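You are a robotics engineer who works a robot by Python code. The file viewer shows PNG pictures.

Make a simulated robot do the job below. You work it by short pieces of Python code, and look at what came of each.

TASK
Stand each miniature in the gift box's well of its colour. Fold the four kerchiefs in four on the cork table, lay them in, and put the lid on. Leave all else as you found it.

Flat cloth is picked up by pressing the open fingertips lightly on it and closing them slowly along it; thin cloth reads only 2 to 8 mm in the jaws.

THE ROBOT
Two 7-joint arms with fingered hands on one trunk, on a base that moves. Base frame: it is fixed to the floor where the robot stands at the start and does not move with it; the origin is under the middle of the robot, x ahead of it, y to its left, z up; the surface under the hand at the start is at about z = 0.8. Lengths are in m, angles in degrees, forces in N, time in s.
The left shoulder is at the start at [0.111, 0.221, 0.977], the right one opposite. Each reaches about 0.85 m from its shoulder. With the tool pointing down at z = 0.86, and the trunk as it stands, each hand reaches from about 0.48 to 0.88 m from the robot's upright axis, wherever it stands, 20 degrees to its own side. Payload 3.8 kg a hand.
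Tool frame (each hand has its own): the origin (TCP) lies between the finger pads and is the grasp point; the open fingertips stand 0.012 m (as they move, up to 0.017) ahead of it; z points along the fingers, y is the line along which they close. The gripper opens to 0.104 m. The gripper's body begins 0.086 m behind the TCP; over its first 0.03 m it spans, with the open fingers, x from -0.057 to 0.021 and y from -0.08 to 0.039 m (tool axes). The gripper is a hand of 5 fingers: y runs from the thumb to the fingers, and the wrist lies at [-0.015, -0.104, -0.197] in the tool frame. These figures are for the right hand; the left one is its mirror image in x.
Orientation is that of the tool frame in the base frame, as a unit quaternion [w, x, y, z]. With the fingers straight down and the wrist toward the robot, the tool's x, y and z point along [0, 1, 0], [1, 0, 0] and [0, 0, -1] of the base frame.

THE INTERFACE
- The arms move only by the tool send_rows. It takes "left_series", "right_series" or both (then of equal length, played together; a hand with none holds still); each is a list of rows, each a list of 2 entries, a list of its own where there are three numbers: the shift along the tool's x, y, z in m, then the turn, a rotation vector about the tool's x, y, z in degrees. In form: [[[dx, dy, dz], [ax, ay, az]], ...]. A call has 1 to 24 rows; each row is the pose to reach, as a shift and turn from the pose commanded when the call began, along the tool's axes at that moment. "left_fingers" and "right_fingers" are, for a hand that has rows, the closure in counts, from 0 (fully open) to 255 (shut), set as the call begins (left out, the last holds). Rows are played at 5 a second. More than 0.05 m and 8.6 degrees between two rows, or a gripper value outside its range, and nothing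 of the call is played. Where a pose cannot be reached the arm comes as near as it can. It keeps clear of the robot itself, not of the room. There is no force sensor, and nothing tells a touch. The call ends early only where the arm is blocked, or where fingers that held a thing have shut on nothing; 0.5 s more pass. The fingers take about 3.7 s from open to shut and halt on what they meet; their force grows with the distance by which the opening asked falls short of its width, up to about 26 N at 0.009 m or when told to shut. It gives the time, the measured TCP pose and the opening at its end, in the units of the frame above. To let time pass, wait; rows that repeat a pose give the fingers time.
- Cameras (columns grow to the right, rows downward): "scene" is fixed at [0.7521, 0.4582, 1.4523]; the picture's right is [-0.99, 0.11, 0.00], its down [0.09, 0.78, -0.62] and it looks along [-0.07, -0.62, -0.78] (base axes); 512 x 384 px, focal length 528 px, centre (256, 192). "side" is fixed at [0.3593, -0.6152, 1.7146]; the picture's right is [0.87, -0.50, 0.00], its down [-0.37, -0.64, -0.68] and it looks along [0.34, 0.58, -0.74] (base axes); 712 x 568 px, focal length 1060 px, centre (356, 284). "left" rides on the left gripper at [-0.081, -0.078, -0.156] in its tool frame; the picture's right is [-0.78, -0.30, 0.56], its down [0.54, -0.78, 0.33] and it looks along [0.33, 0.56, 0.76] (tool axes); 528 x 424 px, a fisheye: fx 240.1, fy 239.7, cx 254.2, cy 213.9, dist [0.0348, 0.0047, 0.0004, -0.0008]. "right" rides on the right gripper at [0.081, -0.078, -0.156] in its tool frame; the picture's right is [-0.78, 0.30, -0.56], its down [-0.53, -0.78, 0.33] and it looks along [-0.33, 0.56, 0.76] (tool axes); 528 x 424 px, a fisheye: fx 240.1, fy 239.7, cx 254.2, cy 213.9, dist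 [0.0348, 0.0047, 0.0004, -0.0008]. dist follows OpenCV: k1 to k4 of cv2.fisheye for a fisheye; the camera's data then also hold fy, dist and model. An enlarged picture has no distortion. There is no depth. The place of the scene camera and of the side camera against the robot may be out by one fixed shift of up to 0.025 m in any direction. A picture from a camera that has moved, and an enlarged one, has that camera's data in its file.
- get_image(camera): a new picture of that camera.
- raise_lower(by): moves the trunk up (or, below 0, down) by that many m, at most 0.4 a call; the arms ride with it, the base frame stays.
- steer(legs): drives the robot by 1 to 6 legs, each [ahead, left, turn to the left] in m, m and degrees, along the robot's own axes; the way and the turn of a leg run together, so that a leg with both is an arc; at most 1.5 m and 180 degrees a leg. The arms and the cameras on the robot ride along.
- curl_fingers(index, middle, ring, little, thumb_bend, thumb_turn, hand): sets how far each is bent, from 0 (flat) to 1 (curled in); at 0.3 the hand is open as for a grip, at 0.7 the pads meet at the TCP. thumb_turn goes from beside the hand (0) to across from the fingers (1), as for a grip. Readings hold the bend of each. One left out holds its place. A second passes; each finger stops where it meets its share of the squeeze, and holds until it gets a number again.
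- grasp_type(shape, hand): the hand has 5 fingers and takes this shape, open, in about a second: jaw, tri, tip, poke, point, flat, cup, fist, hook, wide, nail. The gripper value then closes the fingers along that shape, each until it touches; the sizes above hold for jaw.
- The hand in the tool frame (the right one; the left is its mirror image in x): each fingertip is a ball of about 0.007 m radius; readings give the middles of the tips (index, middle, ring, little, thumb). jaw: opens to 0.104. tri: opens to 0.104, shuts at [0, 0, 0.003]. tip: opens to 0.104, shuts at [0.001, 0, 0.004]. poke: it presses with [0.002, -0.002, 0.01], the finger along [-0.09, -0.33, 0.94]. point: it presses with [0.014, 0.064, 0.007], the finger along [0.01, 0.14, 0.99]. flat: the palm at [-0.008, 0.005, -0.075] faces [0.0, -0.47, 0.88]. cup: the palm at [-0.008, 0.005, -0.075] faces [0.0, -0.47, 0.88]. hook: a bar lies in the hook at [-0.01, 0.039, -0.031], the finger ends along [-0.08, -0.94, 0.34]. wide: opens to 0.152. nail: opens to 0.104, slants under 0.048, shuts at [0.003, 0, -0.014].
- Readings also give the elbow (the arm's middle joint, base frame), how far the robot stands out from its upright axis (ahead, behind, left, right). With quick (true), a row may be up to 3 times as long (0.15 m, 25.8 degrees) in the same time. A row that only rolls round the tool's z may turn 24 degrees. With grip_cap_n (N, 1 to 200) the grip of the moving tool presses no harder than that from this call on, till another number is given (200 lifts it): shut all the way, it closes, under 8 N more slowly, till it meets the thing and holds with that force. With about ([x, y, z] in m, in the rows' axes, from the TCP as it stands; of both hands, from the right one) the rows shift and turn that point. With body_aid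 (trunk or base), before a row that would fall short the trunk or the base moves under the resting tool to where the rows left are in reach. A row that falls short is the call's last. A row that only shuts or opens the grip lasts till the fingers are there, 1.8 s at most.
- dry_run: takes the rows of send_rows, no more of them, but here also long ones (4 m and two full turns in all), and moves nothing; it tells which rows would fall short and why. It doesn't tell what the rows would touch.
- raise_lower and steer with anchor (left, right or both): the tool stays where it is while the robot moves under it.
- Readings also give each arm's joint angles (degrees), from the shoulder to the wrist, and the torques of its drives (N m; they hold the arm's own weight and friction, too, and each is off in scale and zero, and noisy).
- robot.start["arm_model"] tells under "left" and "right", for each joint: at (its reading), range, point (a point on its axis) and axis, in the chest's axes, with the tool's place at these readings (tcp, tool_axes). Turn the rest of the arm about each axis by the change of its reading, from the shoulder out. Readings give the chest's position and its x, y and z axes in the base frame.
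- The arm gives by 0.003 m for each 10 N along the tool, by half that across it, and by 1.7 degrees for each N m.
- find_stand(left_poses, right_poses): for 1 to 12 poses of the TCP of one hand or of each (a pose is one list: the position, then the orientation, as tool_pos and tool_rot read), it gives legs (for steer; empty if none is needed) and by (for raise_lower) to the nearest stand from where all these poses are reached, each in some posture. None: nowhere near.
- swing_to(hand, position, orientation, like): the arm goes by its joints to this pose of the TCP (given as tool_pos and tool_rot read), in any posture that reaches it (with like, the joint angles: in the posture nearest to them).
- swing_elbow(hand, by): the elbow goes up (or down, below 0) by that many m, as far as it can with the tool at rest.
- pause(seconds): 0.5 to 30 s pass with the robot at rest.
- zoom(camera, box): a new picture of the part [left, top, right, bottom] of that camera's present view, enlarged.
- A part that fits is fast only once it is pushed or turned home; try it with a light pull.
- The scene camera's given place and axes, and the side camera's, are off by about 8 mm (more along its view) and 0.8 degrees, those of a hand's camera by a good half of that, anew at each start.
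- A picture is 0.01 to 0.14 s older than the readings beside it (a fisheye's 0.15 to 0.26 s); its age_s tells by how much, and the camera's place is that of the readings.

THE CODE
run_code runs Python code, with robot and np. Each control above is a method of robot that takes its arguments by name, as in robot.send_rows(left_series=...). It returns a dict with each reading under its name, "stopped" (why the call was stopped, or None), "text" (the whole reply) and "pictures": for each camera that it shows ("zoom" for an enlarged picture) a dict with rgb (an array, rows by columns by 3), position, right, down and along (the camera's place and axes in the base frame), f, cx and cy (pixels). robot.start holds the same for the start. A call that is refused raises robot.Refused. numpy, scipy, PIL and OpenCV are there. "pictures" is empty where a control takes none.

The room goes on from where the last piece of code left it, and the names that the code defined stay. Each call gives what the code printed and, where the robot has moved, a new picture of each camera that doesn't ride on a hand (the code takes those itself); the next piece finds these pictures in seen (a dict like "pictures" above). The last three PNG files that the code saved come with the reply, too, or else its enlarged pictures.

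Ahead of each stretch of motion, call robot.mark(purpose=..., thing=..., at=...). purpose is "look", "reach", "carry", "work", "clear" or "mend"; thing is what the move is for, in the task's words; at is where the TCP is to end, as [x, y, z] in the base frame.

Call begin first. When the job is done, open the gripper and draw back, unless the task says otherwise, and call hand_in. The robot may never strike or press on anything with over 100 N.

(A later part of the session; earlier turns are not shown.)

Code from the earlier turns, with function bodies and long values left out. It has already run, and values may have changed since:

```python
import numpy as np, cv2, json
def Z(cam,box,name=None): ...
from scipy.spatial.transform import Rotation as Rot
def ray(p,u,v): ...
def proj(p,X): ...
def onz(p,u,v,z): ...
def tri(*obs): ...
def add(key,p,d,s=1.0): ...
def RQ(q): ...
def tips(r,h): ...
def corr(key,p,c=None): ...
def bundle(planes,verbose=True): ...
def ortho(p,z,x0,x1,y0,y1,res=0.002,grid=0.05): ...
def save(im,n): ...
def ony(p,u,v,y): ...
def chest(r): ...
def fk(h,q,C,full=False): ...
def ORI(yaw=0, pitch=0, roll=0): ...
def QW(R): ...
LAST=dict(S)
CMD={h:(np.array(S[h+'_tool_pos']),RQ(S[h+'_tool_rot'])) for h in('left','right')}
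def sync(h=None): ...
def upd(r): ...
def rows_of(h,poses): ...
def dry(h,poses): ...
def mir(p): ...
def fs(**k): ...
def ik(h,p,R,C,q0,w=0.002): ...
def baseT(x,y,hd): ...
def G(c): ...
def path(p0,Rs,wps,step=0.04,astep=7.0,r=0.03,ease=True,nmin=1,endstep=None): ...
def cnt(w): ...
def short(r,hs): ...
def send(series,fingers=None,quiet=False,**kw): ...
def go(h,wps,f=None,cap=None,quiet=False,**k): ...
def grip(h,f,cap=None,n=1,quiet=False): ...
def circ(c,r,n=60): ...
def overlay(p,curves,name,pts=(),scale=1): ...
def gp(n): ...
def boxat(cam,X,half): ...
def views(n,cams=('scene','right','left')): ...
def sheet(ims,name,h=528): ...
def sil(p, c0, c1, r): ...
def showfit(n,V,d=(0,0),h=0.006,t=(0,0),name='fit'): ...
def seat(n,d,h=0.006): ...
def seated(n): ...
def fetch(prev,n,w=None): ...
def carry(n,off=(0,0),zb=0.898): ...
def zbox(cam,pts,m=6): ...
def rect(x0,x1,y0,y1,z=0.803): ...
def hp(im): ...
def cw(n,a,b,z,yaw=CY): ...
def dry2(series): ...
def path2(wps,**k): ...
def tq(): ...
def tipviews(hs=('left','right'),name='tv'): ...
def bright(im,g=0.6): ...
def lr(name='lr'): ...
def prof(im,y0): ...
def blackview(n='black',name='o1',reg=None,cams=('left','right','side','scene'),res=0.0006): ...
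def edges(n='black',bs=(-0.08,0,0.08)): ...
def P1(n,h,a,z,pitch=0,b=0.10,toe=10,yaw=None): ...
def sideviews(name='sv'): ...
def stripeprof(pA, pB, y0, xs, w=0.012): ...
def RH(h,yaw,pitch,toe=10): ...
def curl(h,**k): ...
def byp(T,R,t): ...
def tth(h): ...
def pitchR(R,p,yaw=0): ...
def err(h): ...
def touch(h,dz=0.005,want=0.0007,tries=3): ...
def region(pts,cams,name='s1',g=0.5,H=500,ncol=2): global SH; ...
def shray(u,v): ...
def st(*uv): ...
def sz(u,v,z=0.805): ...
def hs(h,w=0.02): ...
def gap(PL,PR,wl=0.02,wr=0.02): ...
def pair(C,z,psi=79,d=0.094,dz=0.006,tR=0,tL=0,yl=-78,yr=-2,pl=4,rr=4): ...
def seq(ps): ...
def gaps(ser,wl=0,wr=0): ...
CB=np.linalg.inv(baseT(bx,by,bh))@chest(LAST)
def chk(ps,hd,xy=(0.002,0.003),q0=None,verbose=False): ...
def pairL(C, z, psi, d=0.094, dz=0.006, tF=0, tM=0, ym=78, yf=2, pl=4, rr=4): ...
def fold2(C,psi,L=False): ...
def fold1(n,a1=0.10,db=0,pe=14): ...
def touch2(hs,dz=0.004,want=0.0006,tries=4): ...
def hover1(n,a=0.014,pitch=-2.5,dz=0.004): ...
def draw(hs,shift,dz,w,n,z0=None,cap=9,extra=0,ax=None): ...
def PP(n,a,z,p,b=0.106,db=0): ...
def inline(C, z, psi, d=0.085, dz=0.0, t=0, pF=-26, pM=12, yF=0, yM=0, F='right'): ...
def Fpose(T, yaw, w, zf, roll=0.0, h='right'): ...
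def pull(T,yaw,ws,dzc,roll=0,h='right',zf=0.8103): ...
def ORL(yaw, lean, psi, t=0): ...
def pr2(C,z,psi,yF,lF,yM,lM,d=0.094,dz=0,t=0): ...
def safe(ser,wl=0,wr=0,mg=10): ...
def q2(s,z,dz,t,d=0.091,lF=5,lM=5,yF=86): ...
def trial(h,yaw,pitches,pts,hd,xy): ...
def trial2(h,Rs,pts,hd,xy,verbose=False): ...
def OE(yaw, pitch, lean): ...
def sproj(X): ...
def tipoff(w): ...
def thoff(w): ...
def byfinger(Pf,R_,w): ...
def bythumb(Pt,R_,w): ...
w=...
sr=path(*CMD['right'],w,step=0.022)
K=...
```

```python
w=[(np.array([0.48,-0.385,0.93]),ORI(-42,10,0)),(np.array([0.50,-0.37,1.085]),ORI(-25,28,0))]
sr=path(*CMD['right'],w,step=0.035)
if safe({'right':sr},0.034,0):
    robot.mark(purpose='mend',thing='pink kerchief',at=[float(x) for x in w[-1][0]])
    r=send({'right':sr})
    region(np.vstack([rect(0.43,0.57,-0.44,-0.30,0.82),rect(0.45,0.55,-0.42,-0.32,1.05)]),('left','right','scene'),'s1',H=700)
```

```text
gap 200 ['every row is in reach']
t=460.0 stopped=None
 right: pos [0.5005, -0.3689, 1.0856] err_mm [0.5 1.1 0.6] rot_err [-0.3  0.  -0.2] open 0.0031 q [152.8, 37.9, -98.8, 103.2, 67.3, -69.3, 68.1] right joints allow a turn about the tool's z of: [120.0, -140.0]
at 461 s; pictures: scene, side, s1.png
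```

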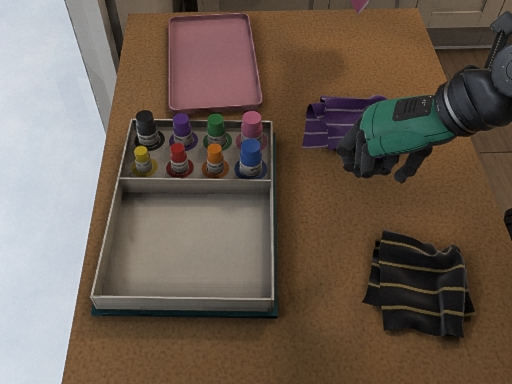

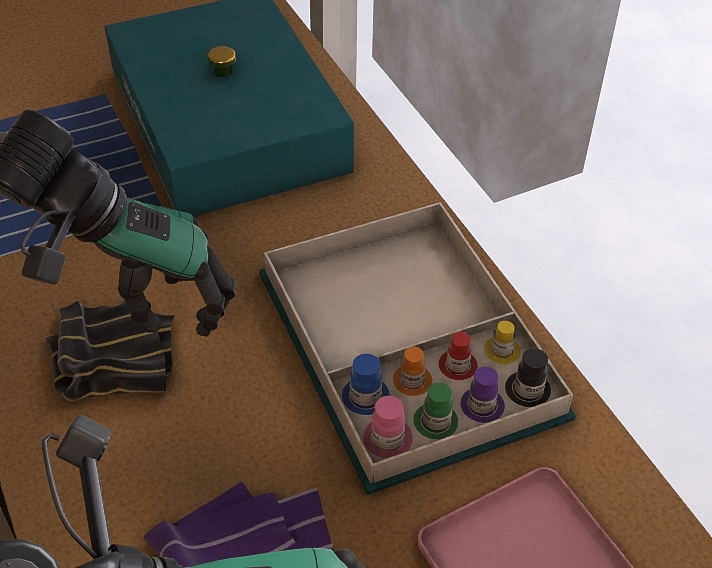

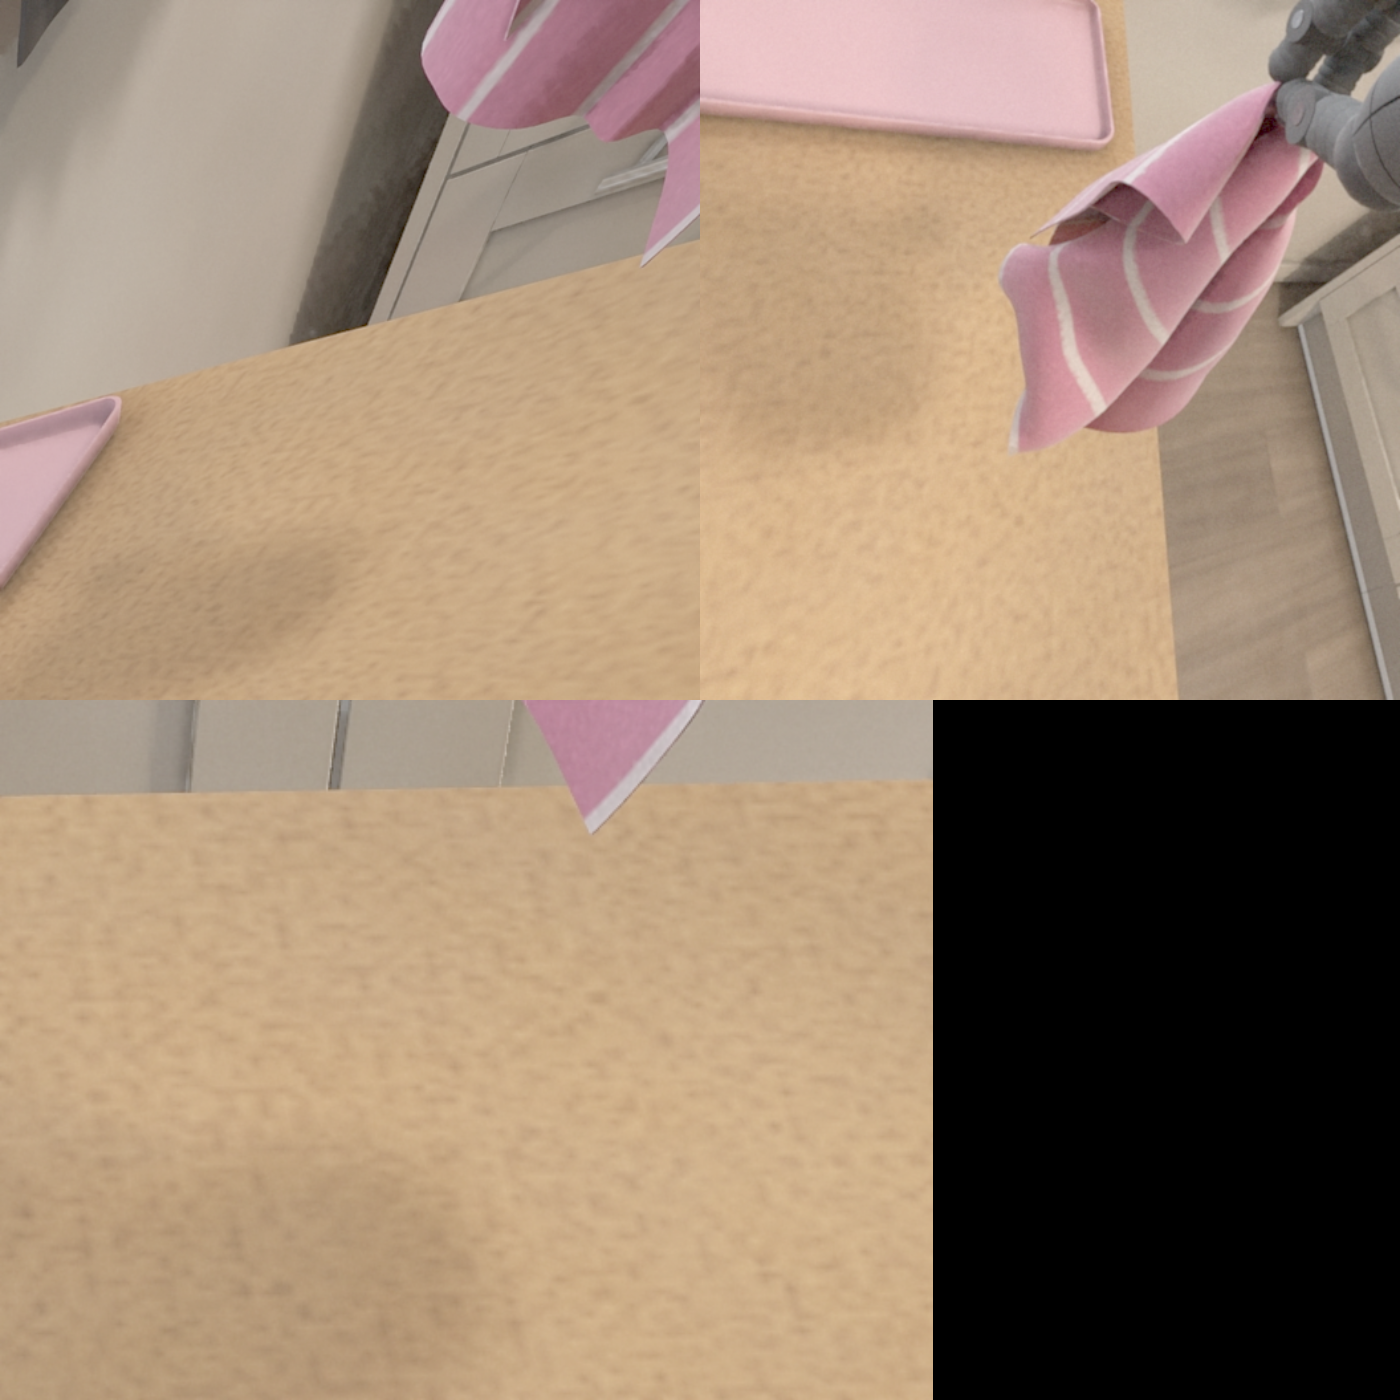

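```python
print(st((642,266),(591,833)))
region(np.vstack([rect(0.39,0.57,-0.44,-0.30,0.85),rect(0.42,0.55,-0.42,-0.32,1.10)]),('left','scene'),'s1',H=900)
```

```text
(array([ 0.4707, -0.3577,  0.8672]), [np.float64(2.1), np.float64(2.1)])
at 462 s; pictures: none, as the robot has not moved
```

```python
region(np.vstack([rect(0.39,0.57,-0.44,-0.30,0.85),rect(0.42,0.55,-0.42,-0.32,1.10)]),('left',),'s2',H=900)
save(cv2.resize(bright(G('left')['rgb'],0.7),None,fx=2,fy=2),'hc')
```

```text
at 462 s; pictures: s2.png, hc.png
```

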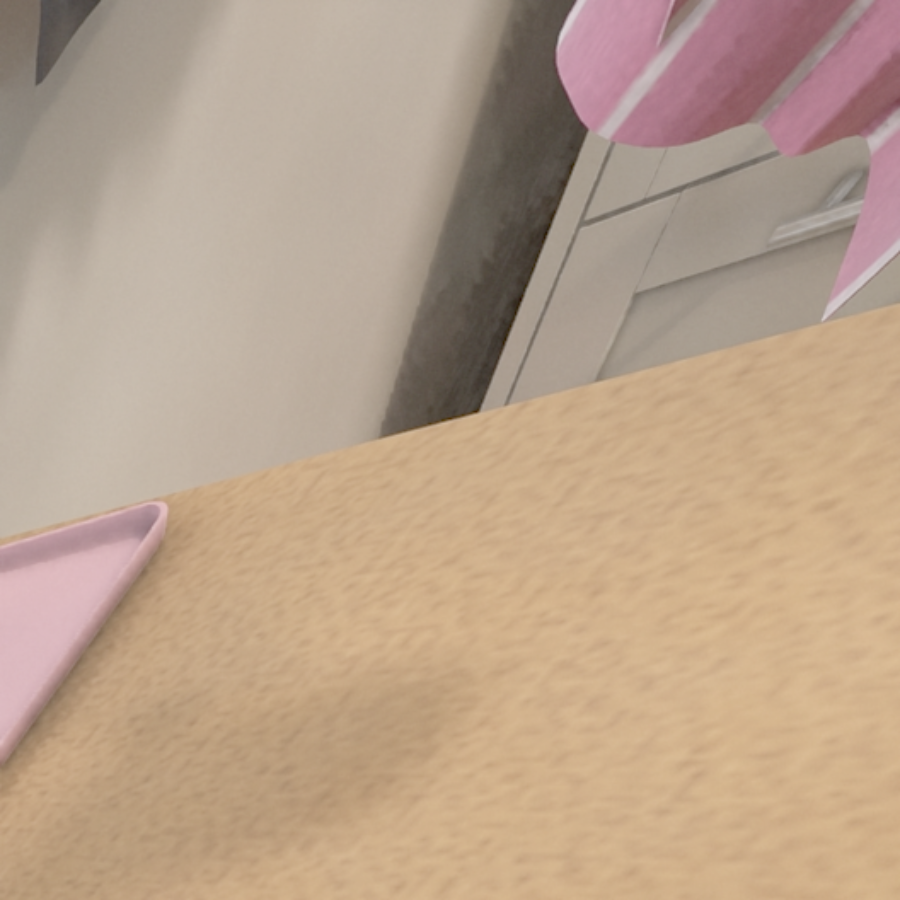

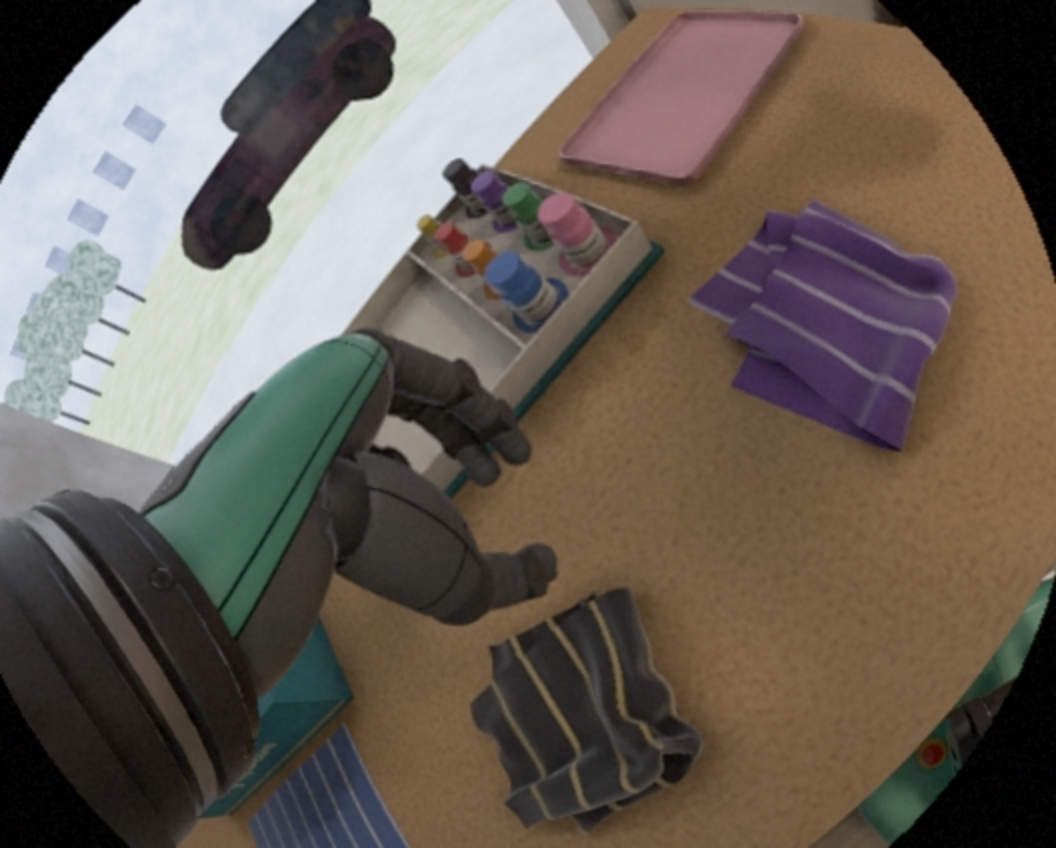

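```python
def HS(h,yaw,lean,pitch=0):
    # hand leaned out to its own side by lean (index side up)
    return ORI(yaw,pitch,lean*(1 if h=='right' else -1))
print(HS('left',0,80).as_matrix().round(2)); print(HS('right',0,80).as_matrix().round(2))
RL=HS('left',-55,80);zt=RL.apply([0,0,1])
tgt=np.array([0.468,-0.371,0.905])
PL=(tgt-zt*0.075,RL);PR=(np.array([0.50,-0.37,1.105]),ORI(0,28,0))
print(PL[0])
ser=path2({'left':[(np.array([0.545,-0.15,0.945]),HS('left',-40,42)),PL],'right':[(CMD['right'][0]+[0,0,0.01],ORI(-12,28,0)),PR]},step=0.04,astep=7.5)
print(len(ser['left']));ok=safe(ser,0.05,0)
P_,r_=hs('left',0.05)
print('lowest',min(((P[0]+P[1].apply(P_))[:,2]-r_).min() for P in ser['left']))
W=PL[0]+PL[1].apply(P_);print('x range',(W[:,0]+r_).max(),W[[-3,-2]].round(3))
```

```text
[[ 0.    1.    0.  ]
 [ 0.17  0.   -0.98]
 [-0.98  0.   -0.17]]
[[ 0.    1.    0.  ]
 [ 0.17  0.    0.98]
 [ 0.98  0.   -0.17]]
[ 0.5285 -0.3286  0.918 ]
13
gap 162 ['every row is in reach']
lowest 0.8743440965818535
x range 0.67490609579369 [[ 0.63  -0.131  0.937]
 [ 0.601 -0.174  1.03 ]]
at 462 s; pictures: scene, side
```

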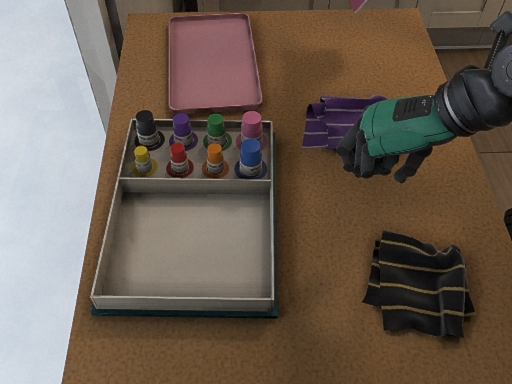

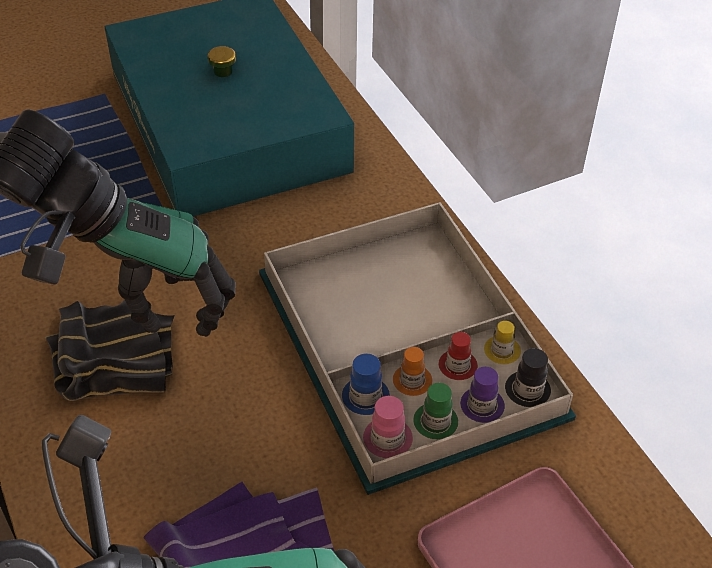

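```python
RL=HS('left',-35,82);zt=RL.apply([0,0,1])
tgt=np.array([0.472,-0.385,0.945])
PL=(tgt-zt*0.085,RL);PR=(np.array([0.50,-0.37,1.145]),ORI(20,32,0))
print(PL[0])
ser=path2({'left':[(np.array([0.535,-0.14,0.96]),HS('left',-30,42)),PL],'right':[(CMD['right'][0]+[0,0,0.03],ORI(-3,30,0)),PR]},step=0.04,astep=7.5)
print(len(ser['left']));ok=safe(ser,0.05,0)
W=PL[0]+PL[1].apply(P_);print('x range',(W[:,0]+r_).max(),W[[-3,-2]].round(3))
if ok:
    robot.mark(purpose='mend',thing='pink kerchief',at=[float(x) for x in PL[0]])
    r=send(ser,{'left':cnt(0.05)})
    upd(robot.pause(seconds=0.6))
    region(np.vstack([rect(0.42,0.56,-0.44,-0.31,0.90),rect(0.45,0.55,-0.42,-0.32,1.12)]),('left','right'),'s1',H=800)
```

```text
[ 0.5203 -0.316   0.9568]
13
gap 166 ['every row is in reach']
x range 0.6096130516304951 [[ 0.548 -0.095  0.969]
 [ 0.538 -0.143  1.064]]
t=464.8 stopped=None
 left: pos [0.5202, -0.3165, 0.9567] err_mm [-0.1 -0.5 -0.1] rot_err [-0.   0.1  0. ] open 0.0484 q [101.4, 51.2, -80.2, 102.8, 122.0, -12.6, 47.9]
 right: pos [0.5005, -0.3696, 1.1461] err_mm [0.5 0.4 1.1] rot_err [-0.   0.1 -0.2] open 0.002 q [137.3, 45.3, -79.2, 85.4, 110.9, -51.3, -2.2] left joints allow a turn about the tool's z of: [130.0, -140.0] right joints allow a turn about the tool's z of: [150.0, -70.0]
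at 466 s; pictures: scene, side, s1.png
```

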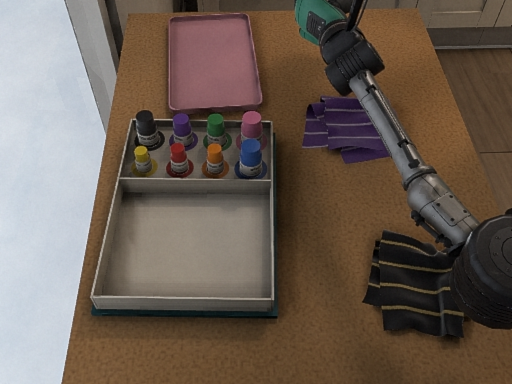

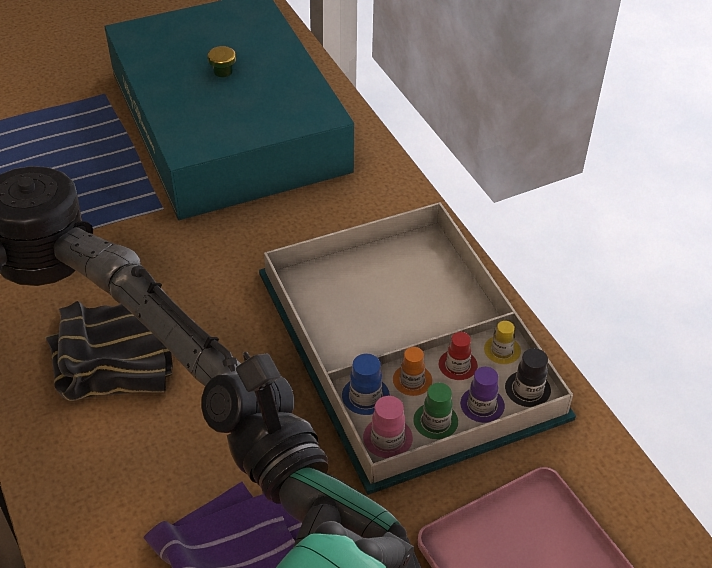

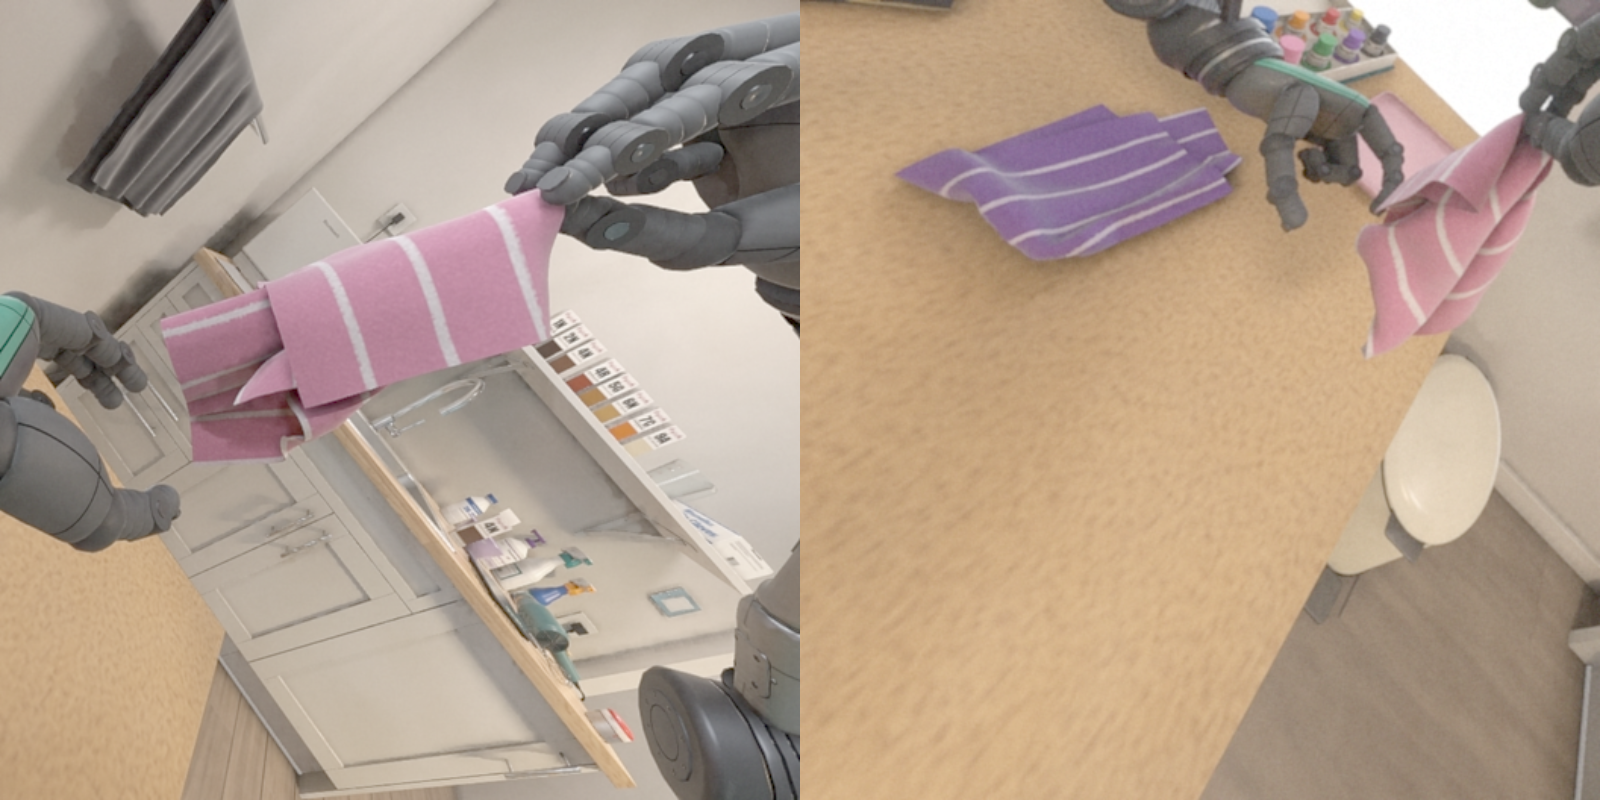

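```python
print('Co1',st((303,408),(1381,213)),'roll end',st((545,343),(1478,212)),'s2',st((456,365),(1440,186)))
print('Ci2 guess', [sproj(np.array([0.472,-0.385,0.927]))])
region(np.vstack([rect(0.45,0.54,-0.41,-0.32,0.92),rect(0.46,0.53,-0.40,-0.33,1.05)]),('left','right'),'s1',H=850)
```

```text
Co1 (array([ 0.4887, -0.3393,  1.0235]), [np.float64(3.6), np.float64(3.6)]) roll end (array([ 0.4495, -0.3724,  1.1141]), [np.float64(5.0), np.float64(5.0)]) s2 (array([ 0.47  , -0.3531,  1.0844]), [np.float64(8.5), np.float64(8.5)])
Ci2 guess [[('left', [191, 477]), ('right', [1343, 353])]]
at 466 s; pictures: s1.png
```

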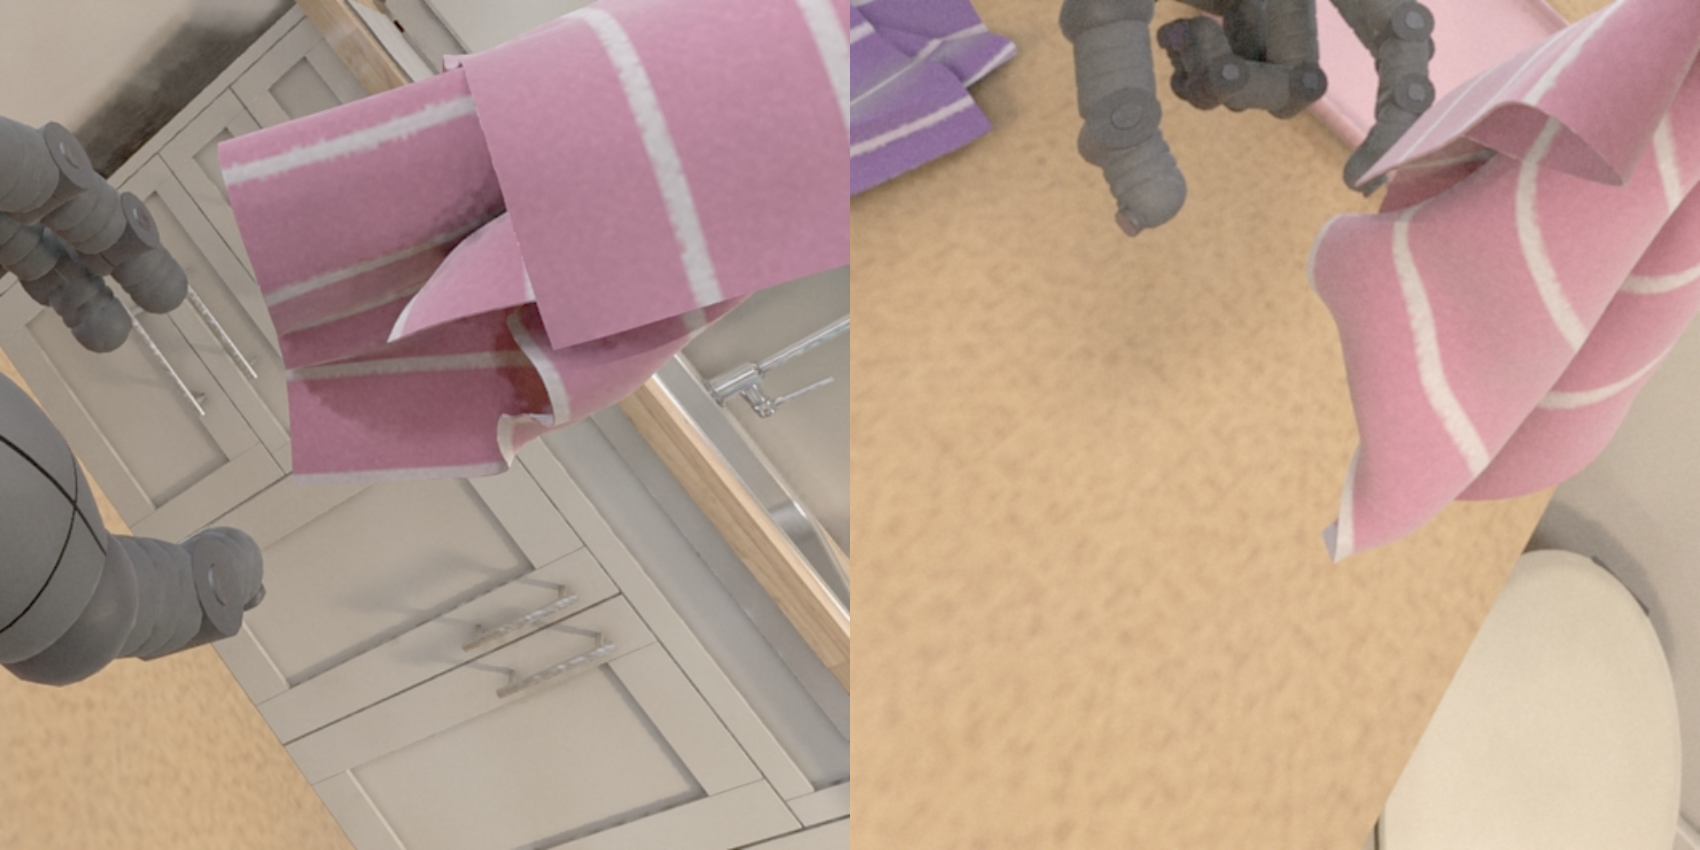

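```python
def onray(uv,X0,L):
    o,d=shray(*uv);b=d@(o-X0);c=(o-X0)@(o-X0)-L*L;D=b*b-c
    if D<0: return [o+d*(-b)]
    return [o+d*(-b-np.sqrt(D)),o+d*(-b+np.sqrt(D))]
o,d=shray(293,483)
for z in (0.922,0.927,0.932):
    X0=o+d*(z-o[2])/d[2];print('tip',X0.round(4))
    for X in onray((287,375),X0,0.029):
        d2=(X-X0)/np.linalg.norm(X-X0)
        o2,r2=shray(500,470);t=((X0-o2)@d2)/(r2@d2);Y=o2+r2*t;d1=(Y-X0)/np.linalg.norm(Y-X0)
        nrm=np.cross(d1,d2);print('  far edge',d2.round(2),round(np.linalg.norm(X-X0),4),'white',d1.round(2),round(np.linalg.norm(Y-X0),3),'normal',nrm.round(2))
print('Co1',st((555,348),(1360,183)),'E2',st((508,466),(1337,560)),'Co2',st((388,342),(1312,262)))
```

```text
tip [ 0.4724 -0.4062  0.922 ]
  far edge [ 0.8  -0.34  0.49] 0.0336 white [-0.6  -0.54  0.59] 0.072 normal [-0.07  0.77  0.64]
tip [ 0.4748 -0.3969  0.927 ]
  far edge [ 0.8  -0.34  0.49] 0.0324 white [-0.6  -0.54  0.59] 0.069 normal [-0.07  0.77  0.64]
tip [ 0.4773 -0.3875  0.932 ]
  far edge [ 0.8  -0.34  0.49] 0.0311 white [-0.6  -0.54  0.59] 0.066 normal [-0.07  0.77  0.64]
Co1 (array([ 0.4879, -0.3369,  1.024 ]), [np.float64(2.4), np.float64(2.4)]) E2 (array([ 0.4512, -0.39  ,  0.9846]), [np.float64(0.9), np.float64(0.9)]) Co2 (array([ 0.498 , -0.3437,  0.9911]), [np.float64(6.6), np.float64(6.6)])
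at 466 s; pictures: none, as the robot has not moved
```

```python
RL=HS('left',20,85);zt=RL.apply([0,0,1])
tgt=np.array([0.513,-0.372,0.933])
PL=(tgt-zt*0.06,RL);PR=(np.array([0.54,-0.38,1.13]),ORI(-30,28,0))
ser=path2({'left':[PL],'right':[PR]},step=0.04,astep=6.5)
if safe(ser,0.05,0):
    robot.mark(purpose='mend',thing='pink kerchief',at=[float(x) for x in PL[0]])
    r=send(ser)
    region(np.vstack([rect(0.47,0.57,-0.42,-0.31,0.90),rect(0.48,0.56,-0.41,-0.33,1.03)]),('left','right','scene'),'s1',H=700)
    print(sproj(tgt),sproj(np.array([0.511,-0.366,0.912])))
```

```text
gap 158 ['every row is in reach']
t=468.4 stopped=stopped in row 4 (left hand): the arm was blocked; the commanded pose is now the measured one
 left: pos [0.5163, -0.3148, 0.9599] err_mm [23.7  1.  21.7] rot_err [  3.   -0.8 -46.8] open 0.0484 q [76.4, 45.9, -50.9, 110.4, 64.9, -25.4, 91.0]
 right: pos [0.5052, -0.3719, 1.1457] err_mm [-34.8   8.1  15.7] rot_err [-0.2 -3.6 42.3] open 0.002 q [140.7, 45.1, -83.1, 88.3, 102.2, -50.0, 10.2] left joints allow a turn about the tool's z of: [20.0, -150.0] right joints allow a turn about the tool's z of: [140.0, -80.0] stopped in row 4 (left hand): the arm was blocked; the commanded pose is now the measured one
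[('left', [321, 376]), ('right', [1109, 325]), ('scene', [496, 437])] [('left', [271, 420]), ('right', [1065, 348]), ('scene', [500, 599])]
at 470 s; pictures: scene, side, s1.png
```

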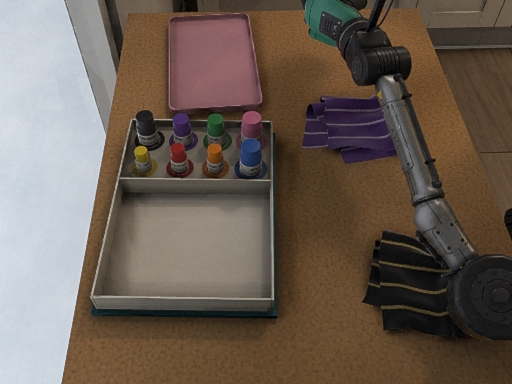

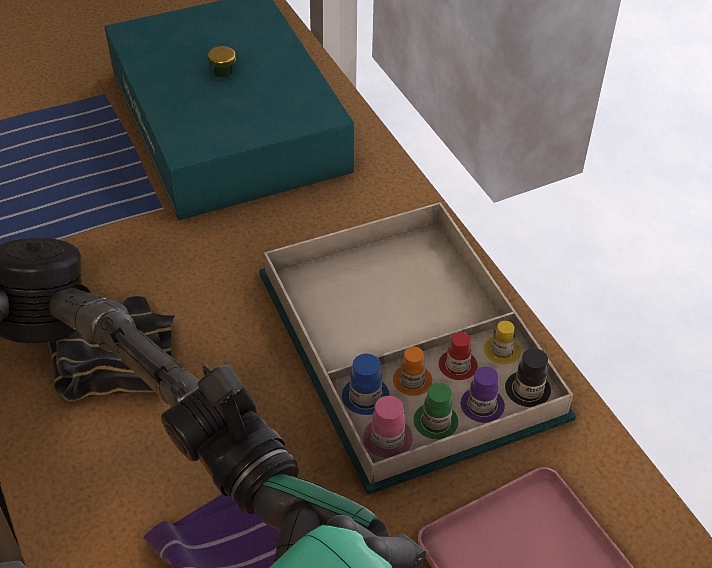

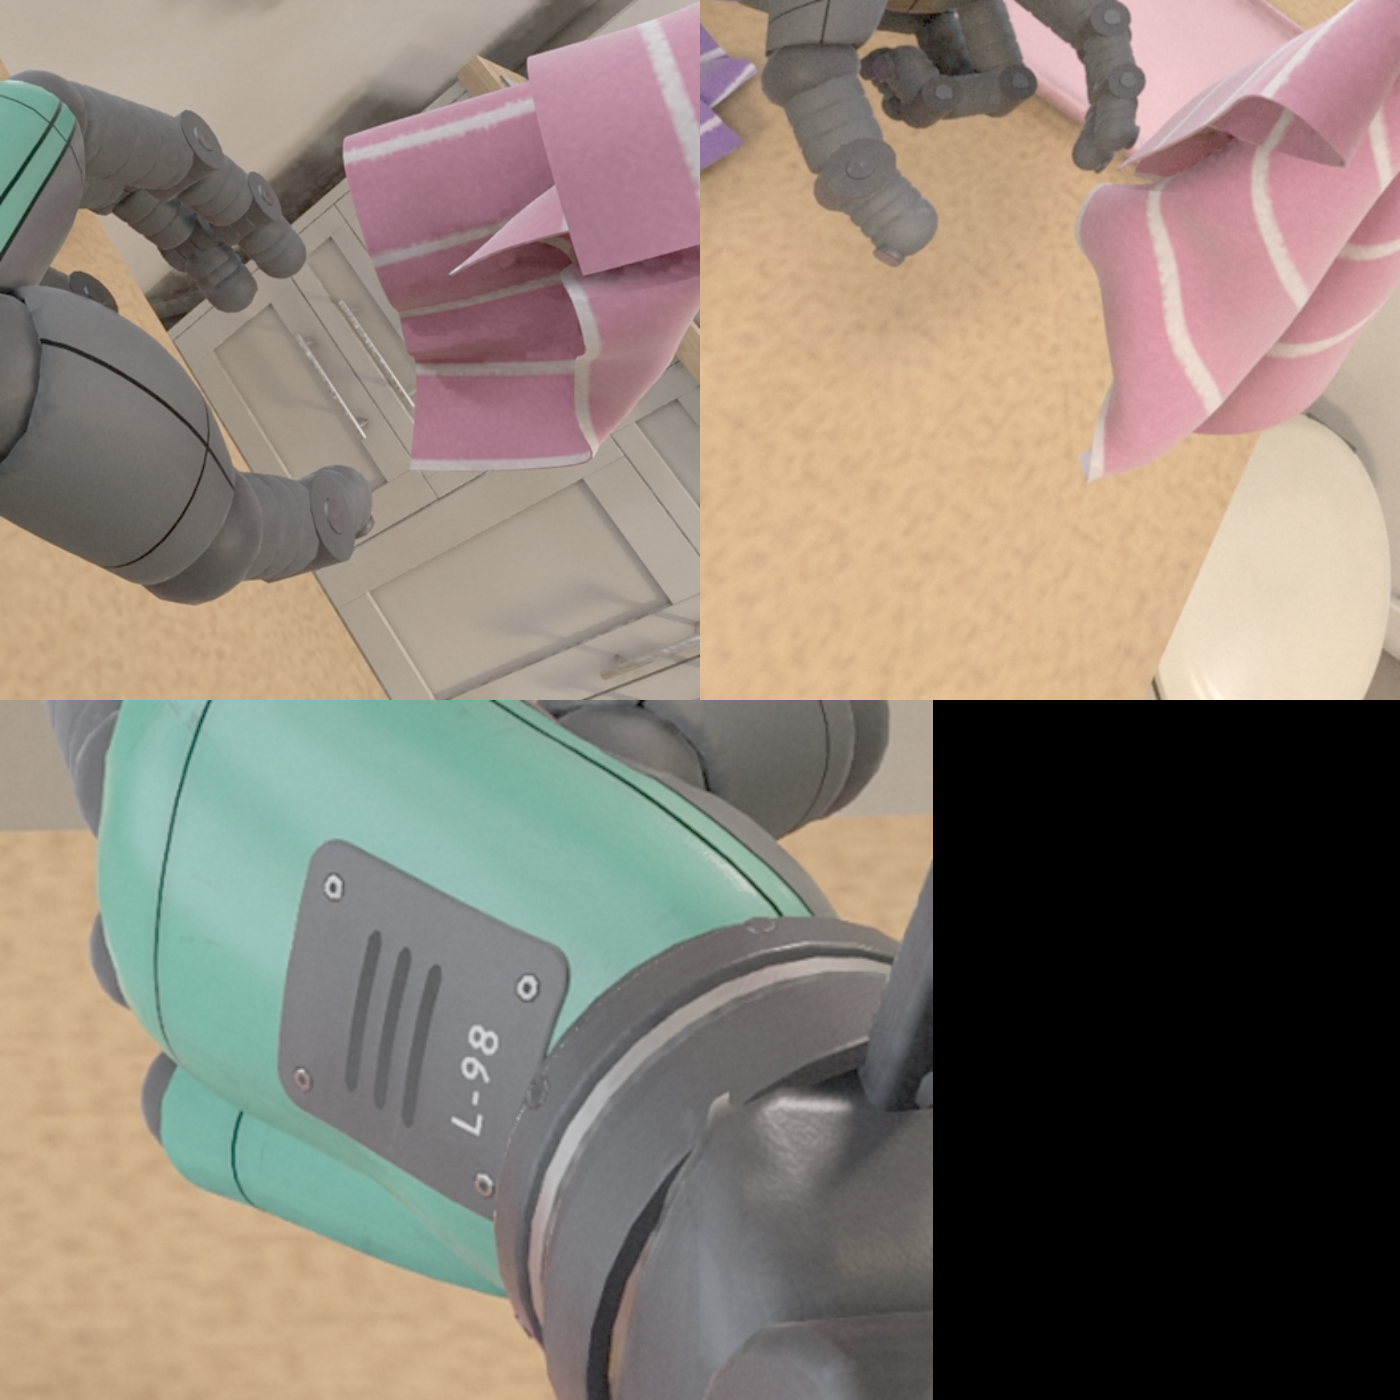

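```python
print(r['text'][:1500])
print(LAST['left_elbow'],LAST['left_joint torques'])
C=baseT(-0.023,0.001,-29.2)@CB
W,pp=fk('left',np.array(LAST['left_joint angles']),C,True);print(pp.round(3))
region(np.vstack([rect(0.33,0.6,0.0,0.26,0.80),rect(0.33,0.6,0.0,0.26,0.92)]),('scene','side','right'),'s1',H=600)
```

```text
t: 468.4
left_tool_pos: [0.5163, -0.3148, 0.9599]
left_tool_rot: [0.347, 0.645, 0.392, -0.557]
left_opening: 0.0484
left_shape: tri
left_bend: [0.51, 0.51, 0.95, 0.96, 0.51, 1.0]
left_fingertips: [[-0.0089, 0.0312, 0.004], [0.0094, 0.0328, 0.0035], [0.0249, -0.0077, -0.0557], [0.0353, -0.0079, -0.0615], [-0.0006, -0.033, 0.0023]]
left_joint angles: [76.4, 45.9, -50.9, 110.4, 64.9, -25.4, 91.0]
left_joint torques: [13.1, 2.55, 6.85, 2.12, -0.03, 1.15, -0.09]
left_elbow: [0.444, 0.215, 0.8721]
right_tool_pos: [0.5052, -0.3719, 1.1457]
right_tool_rot: [0.168, 0.604, 0.749, 0.213]
right_opening: 0.002
right_shape: tri
right_bend: [0.71, 0.71, 1.0, 1.0, 0.69, 1.0]
right_fingertips: [[0.0083, 0.0032, 0.0035], [-0.0084, 0.0054, 0.0026], [-0.0251, -0.0044, -0.0646], [-0.0373, -0.0057, -0.0702], [-0.0004, -0.0053, 0.0012]]
right_joint angles: [140.7, 45.1, -83.1, 88.3, 102.2, -50.0, 10.2]
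right_joint torques: [13.07, -1.53, 8.15, -2.01, -0.12, 1.18, -0.01]
right_elbow: [0.0451, -0.5042, 1.097]
left joints allow a turn about the tool's z of: [20.0, -150.0]
right joints allow a turn about the tool's z of: [140.0, -80.0]
trunk travel left (down, up): [-0.084, 0.373]
robot x, y, heading: [-0.023, 0.001, -29.1]
stands out: [0.69, 0.38, 0.5, 0.48]
chest position: [0.0411, -0.0356, 0.9941]
chest axes: [[0.8167, -0.4562, -0.3534], [0.4879, 0.8729, 0.0007], [0.3082, -0.173, 0.9355]]
stopped in row 4 (left hand): the arm was blocked; the commanded pose is now the measured one
[0.444, 0.215, 0.8721] [13.1, 2.55, 6.85, 2.12, -0.03, 1.15, -0.09]
[[ 0.144  0.08   0.979]
 [ 0.178  0.14   0.979]
 [ 0.252  0.171  0.945]
 [ 0.44   0.216  0.871]
 [ 0.481  0.119  0.896]
 [ 0.509 -0.09   0.97 ]
 [ 0.519 -0.144  0.964]]
at 471 s; pictures: s1.png
```

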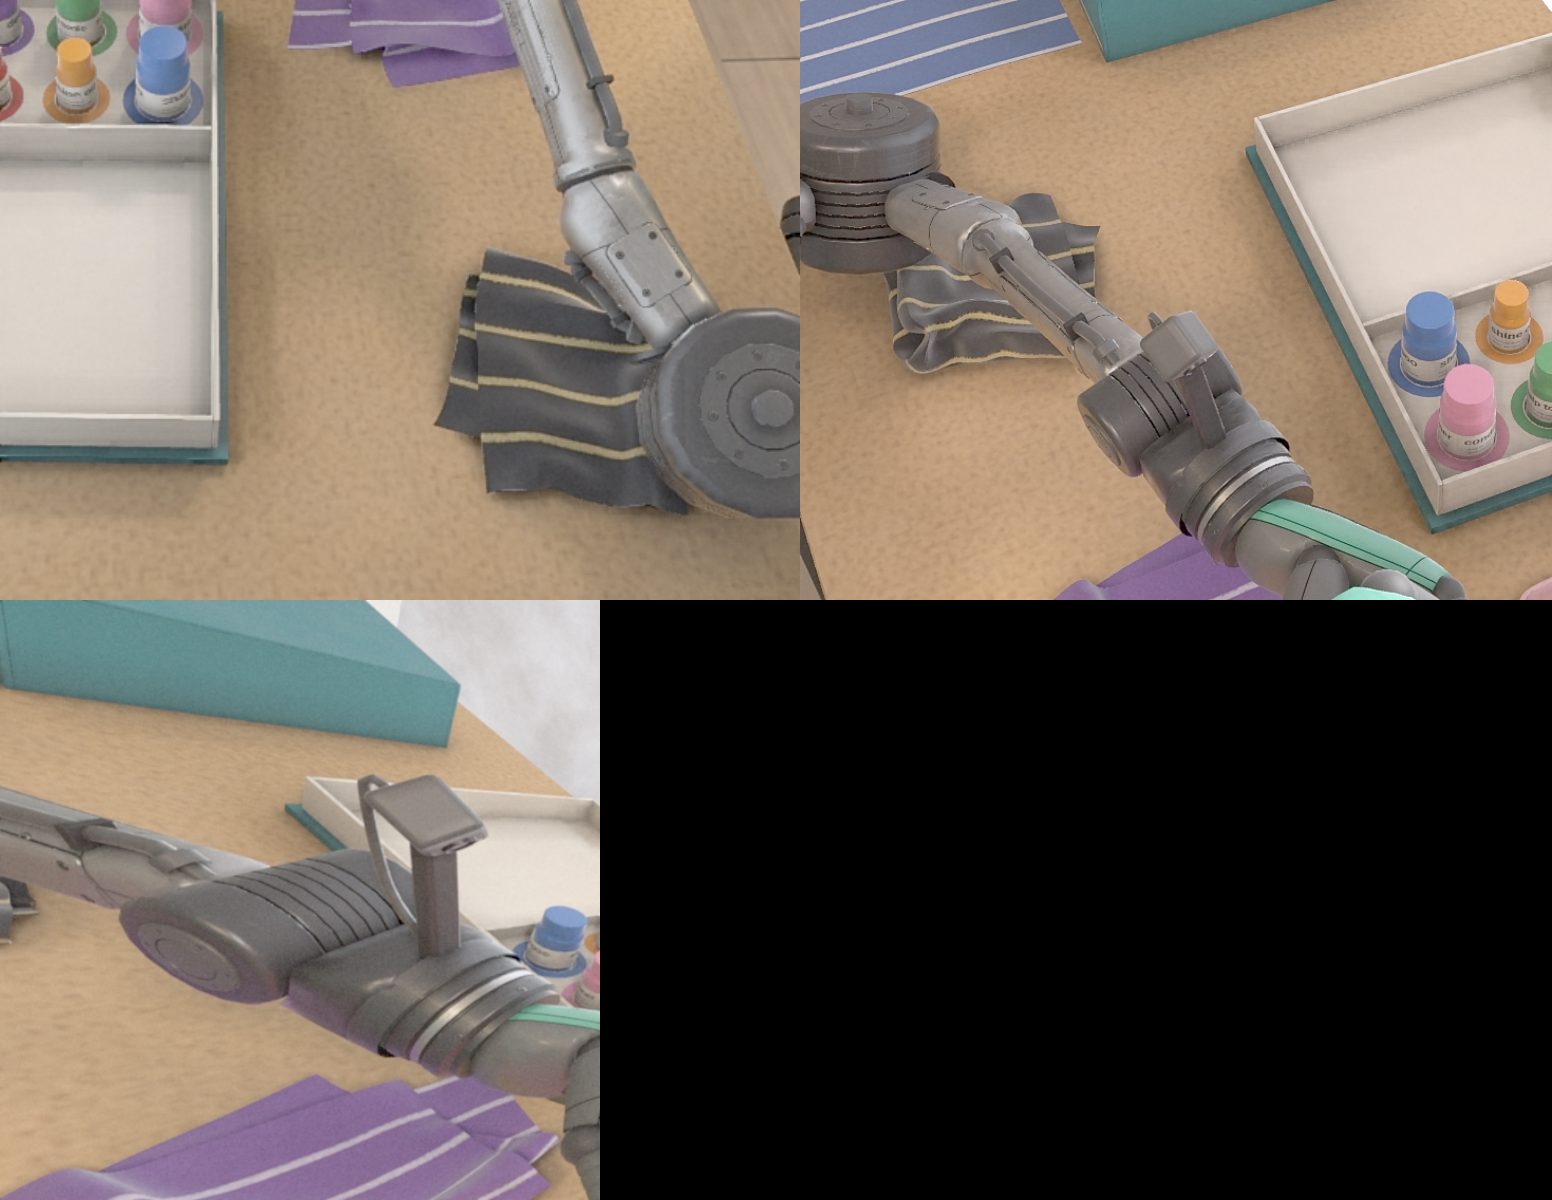

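```python
robot.mark(purpose='mend',thing='left elbow, clear of the table',at=[float(x) for x in LAST['left_tool_pos']])
r=upd(robot.swing_elbow(hand='left',by=0.22));sync()
print(r['stopped'],LAST['left_elbow'],LAST['left_joint angles'],LAST['left_tool_pos'],LAST['right_tool_pos'])
def elbows(h,ser,xy=None,hd=None):
    x,y,a=LAST['robot x, y, heading'] if xy is None else (xy[0],xy[1],hd)
    C=baseT(x,y,a)@CB;q=np.array(LAST[h+'_joint angles'],float);o=[]
    for P in ser:
        q,e,an=ik(h,P[0],P[1],C,q);W,pp=fk(h,q,C,True);o.append((round(pp[3][2],3),int(q[5]),round(e*1000)))
    return o
ser=path2({'left':[PL],'right':[PR]},step=0.04,astep=6.5)
print(elbows('left',ser['left']));print(elbows('right',ser['right']))
```

```text
None [0.4599, 0.232, 0.9991] [117.2, 53.3, -99.1, 110.3, 11.6, -6.1, 165.7] [0.5164, -0.3146, 0.9597] [0.5055, -0.3714, 1.1452]
[(np.float64(0.992), -11, 0), (np.float64(0.982), -22, 0), (np.float64(0.973), -33, 0), (np.float64(0.961), -44, 0), (np.float64(0.948), -55, 0), (np.float64(0.936), -66, 0), (np.float64(0.924), -76, 0), (np.float64(0.917), -83, 0), (np.float64(0.913), -87, 0)]
[(np.float64(1.101), -50, 0), (np.float64(1.109), -50, 0), (np.float64(1.118), -52, 0), (np.float64(1.126), -55, 0), (np.float64(1.135), -58, 0), (np.float64(1.143), -62, 0), (np.float64(1.15), -66, 0), (np.float64(1.156), -69, 0), (np.float64(1.158), -71, 0)]
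at 473 s; pictures: scene, side
```

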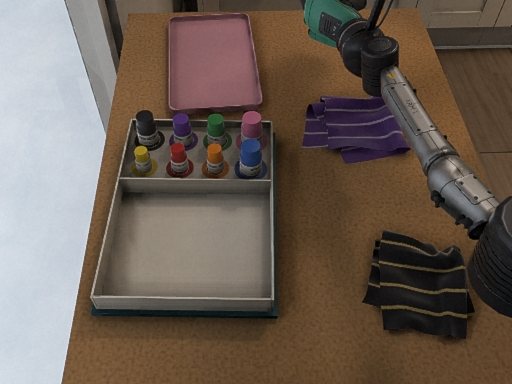

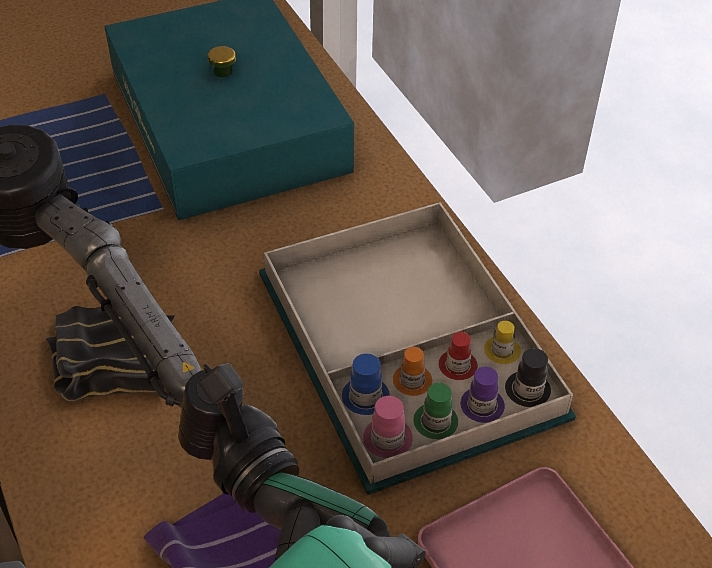

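```python
q=np.array([101.4,51.2,-80.2,102.8,122.0,-12.6,47.9]);C=baseT(-0.023,0.001,-29.2)@CB
for P in path(np.array([0.5203,-0.316,0.9568]),HS('left',-35,82),[PL],astep=6.5)[:5]:
    q,e,a=ik('left',P[0],P[1],C,q);print(q.round(),fk('left',q,C,True)[1][3].round(3))
RL=HS('left',0,78);zt=RL.apply([0,0,1])
PR=(np.array([0.53,-0.39,1.15]),ORI(-48,26,0))
off=Rot.from_euler('z',-23,degrees=True).apply([-0.03,0.011,-0.218]);tip=PR[0]+off;tgt=tip+[0,-0.006,0.021];print(tip)
PL=(tgt-zt*0.06,RL);print(PL[0])
ser=path2({'left':[PL],'right':[PR]},step=0.04,astep=6.5)
print(safe(ser,0.05,0))
print(elbows('left',ser['left']+[(tgt,RL)]));print(elbows('right',ser['right']))
```

```text
[112.  52. -93. 105. 121.  -4.  54.] [0.458 0.227 0.982]
[ 133.   50. -118.  111.  140.   12.   46.] [0.452 0.222 1.044]
[ 141.   46. -127.  116.  153.   24.   39.] [0.446 0.213 1.074]
[ 145.   42. -131.  120.  163.   34.   35.] [0.442 0.2   1.092]
[ 157.   28. -146.  122.  163.   47.   53.] [0.413 0.151 1.154]
[ 0.5067 -0.3682  0.932 ]
[ 0.5067 -0.3155  0.9655]
gap 140 ['every row is in reach']
True
[(np.float64(1.0), -8, 0), (np.float64(1.0), -12, 0), (np.float64(1.001), -17, 0), (np.float64(1.002), -22, 0), (np.float64(1.003), -27, 0), (np.float64(1.004), -32, 0), (np.float64(1.006), -37, 0), (np.float64(1.008), -42, 0), (np.float64(1.01), -47, 0), (np.float64(1.012), -51, 0), (np.float64(1.012), -53, 0), (np.float64(1.001), -54, 0)]
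[(np.float64(1.102), -50, 0), (np.float64(1.112), -51, 0), (np.float64(1.122), -54, 0), (np.float64(1.132), -58, 0), (np.float64(1.142), -62, 0), (np.float64(1.152), -66, 0), (np.float64(1.161), -71, 0), (np.float64(1.169), -76, 0), (np.float64(1.175), -80, 0), (np.float64(1.179), -84, 0), (np.float64(1.18), -85, 0)]
at 473 s; pictures: scene, side
```

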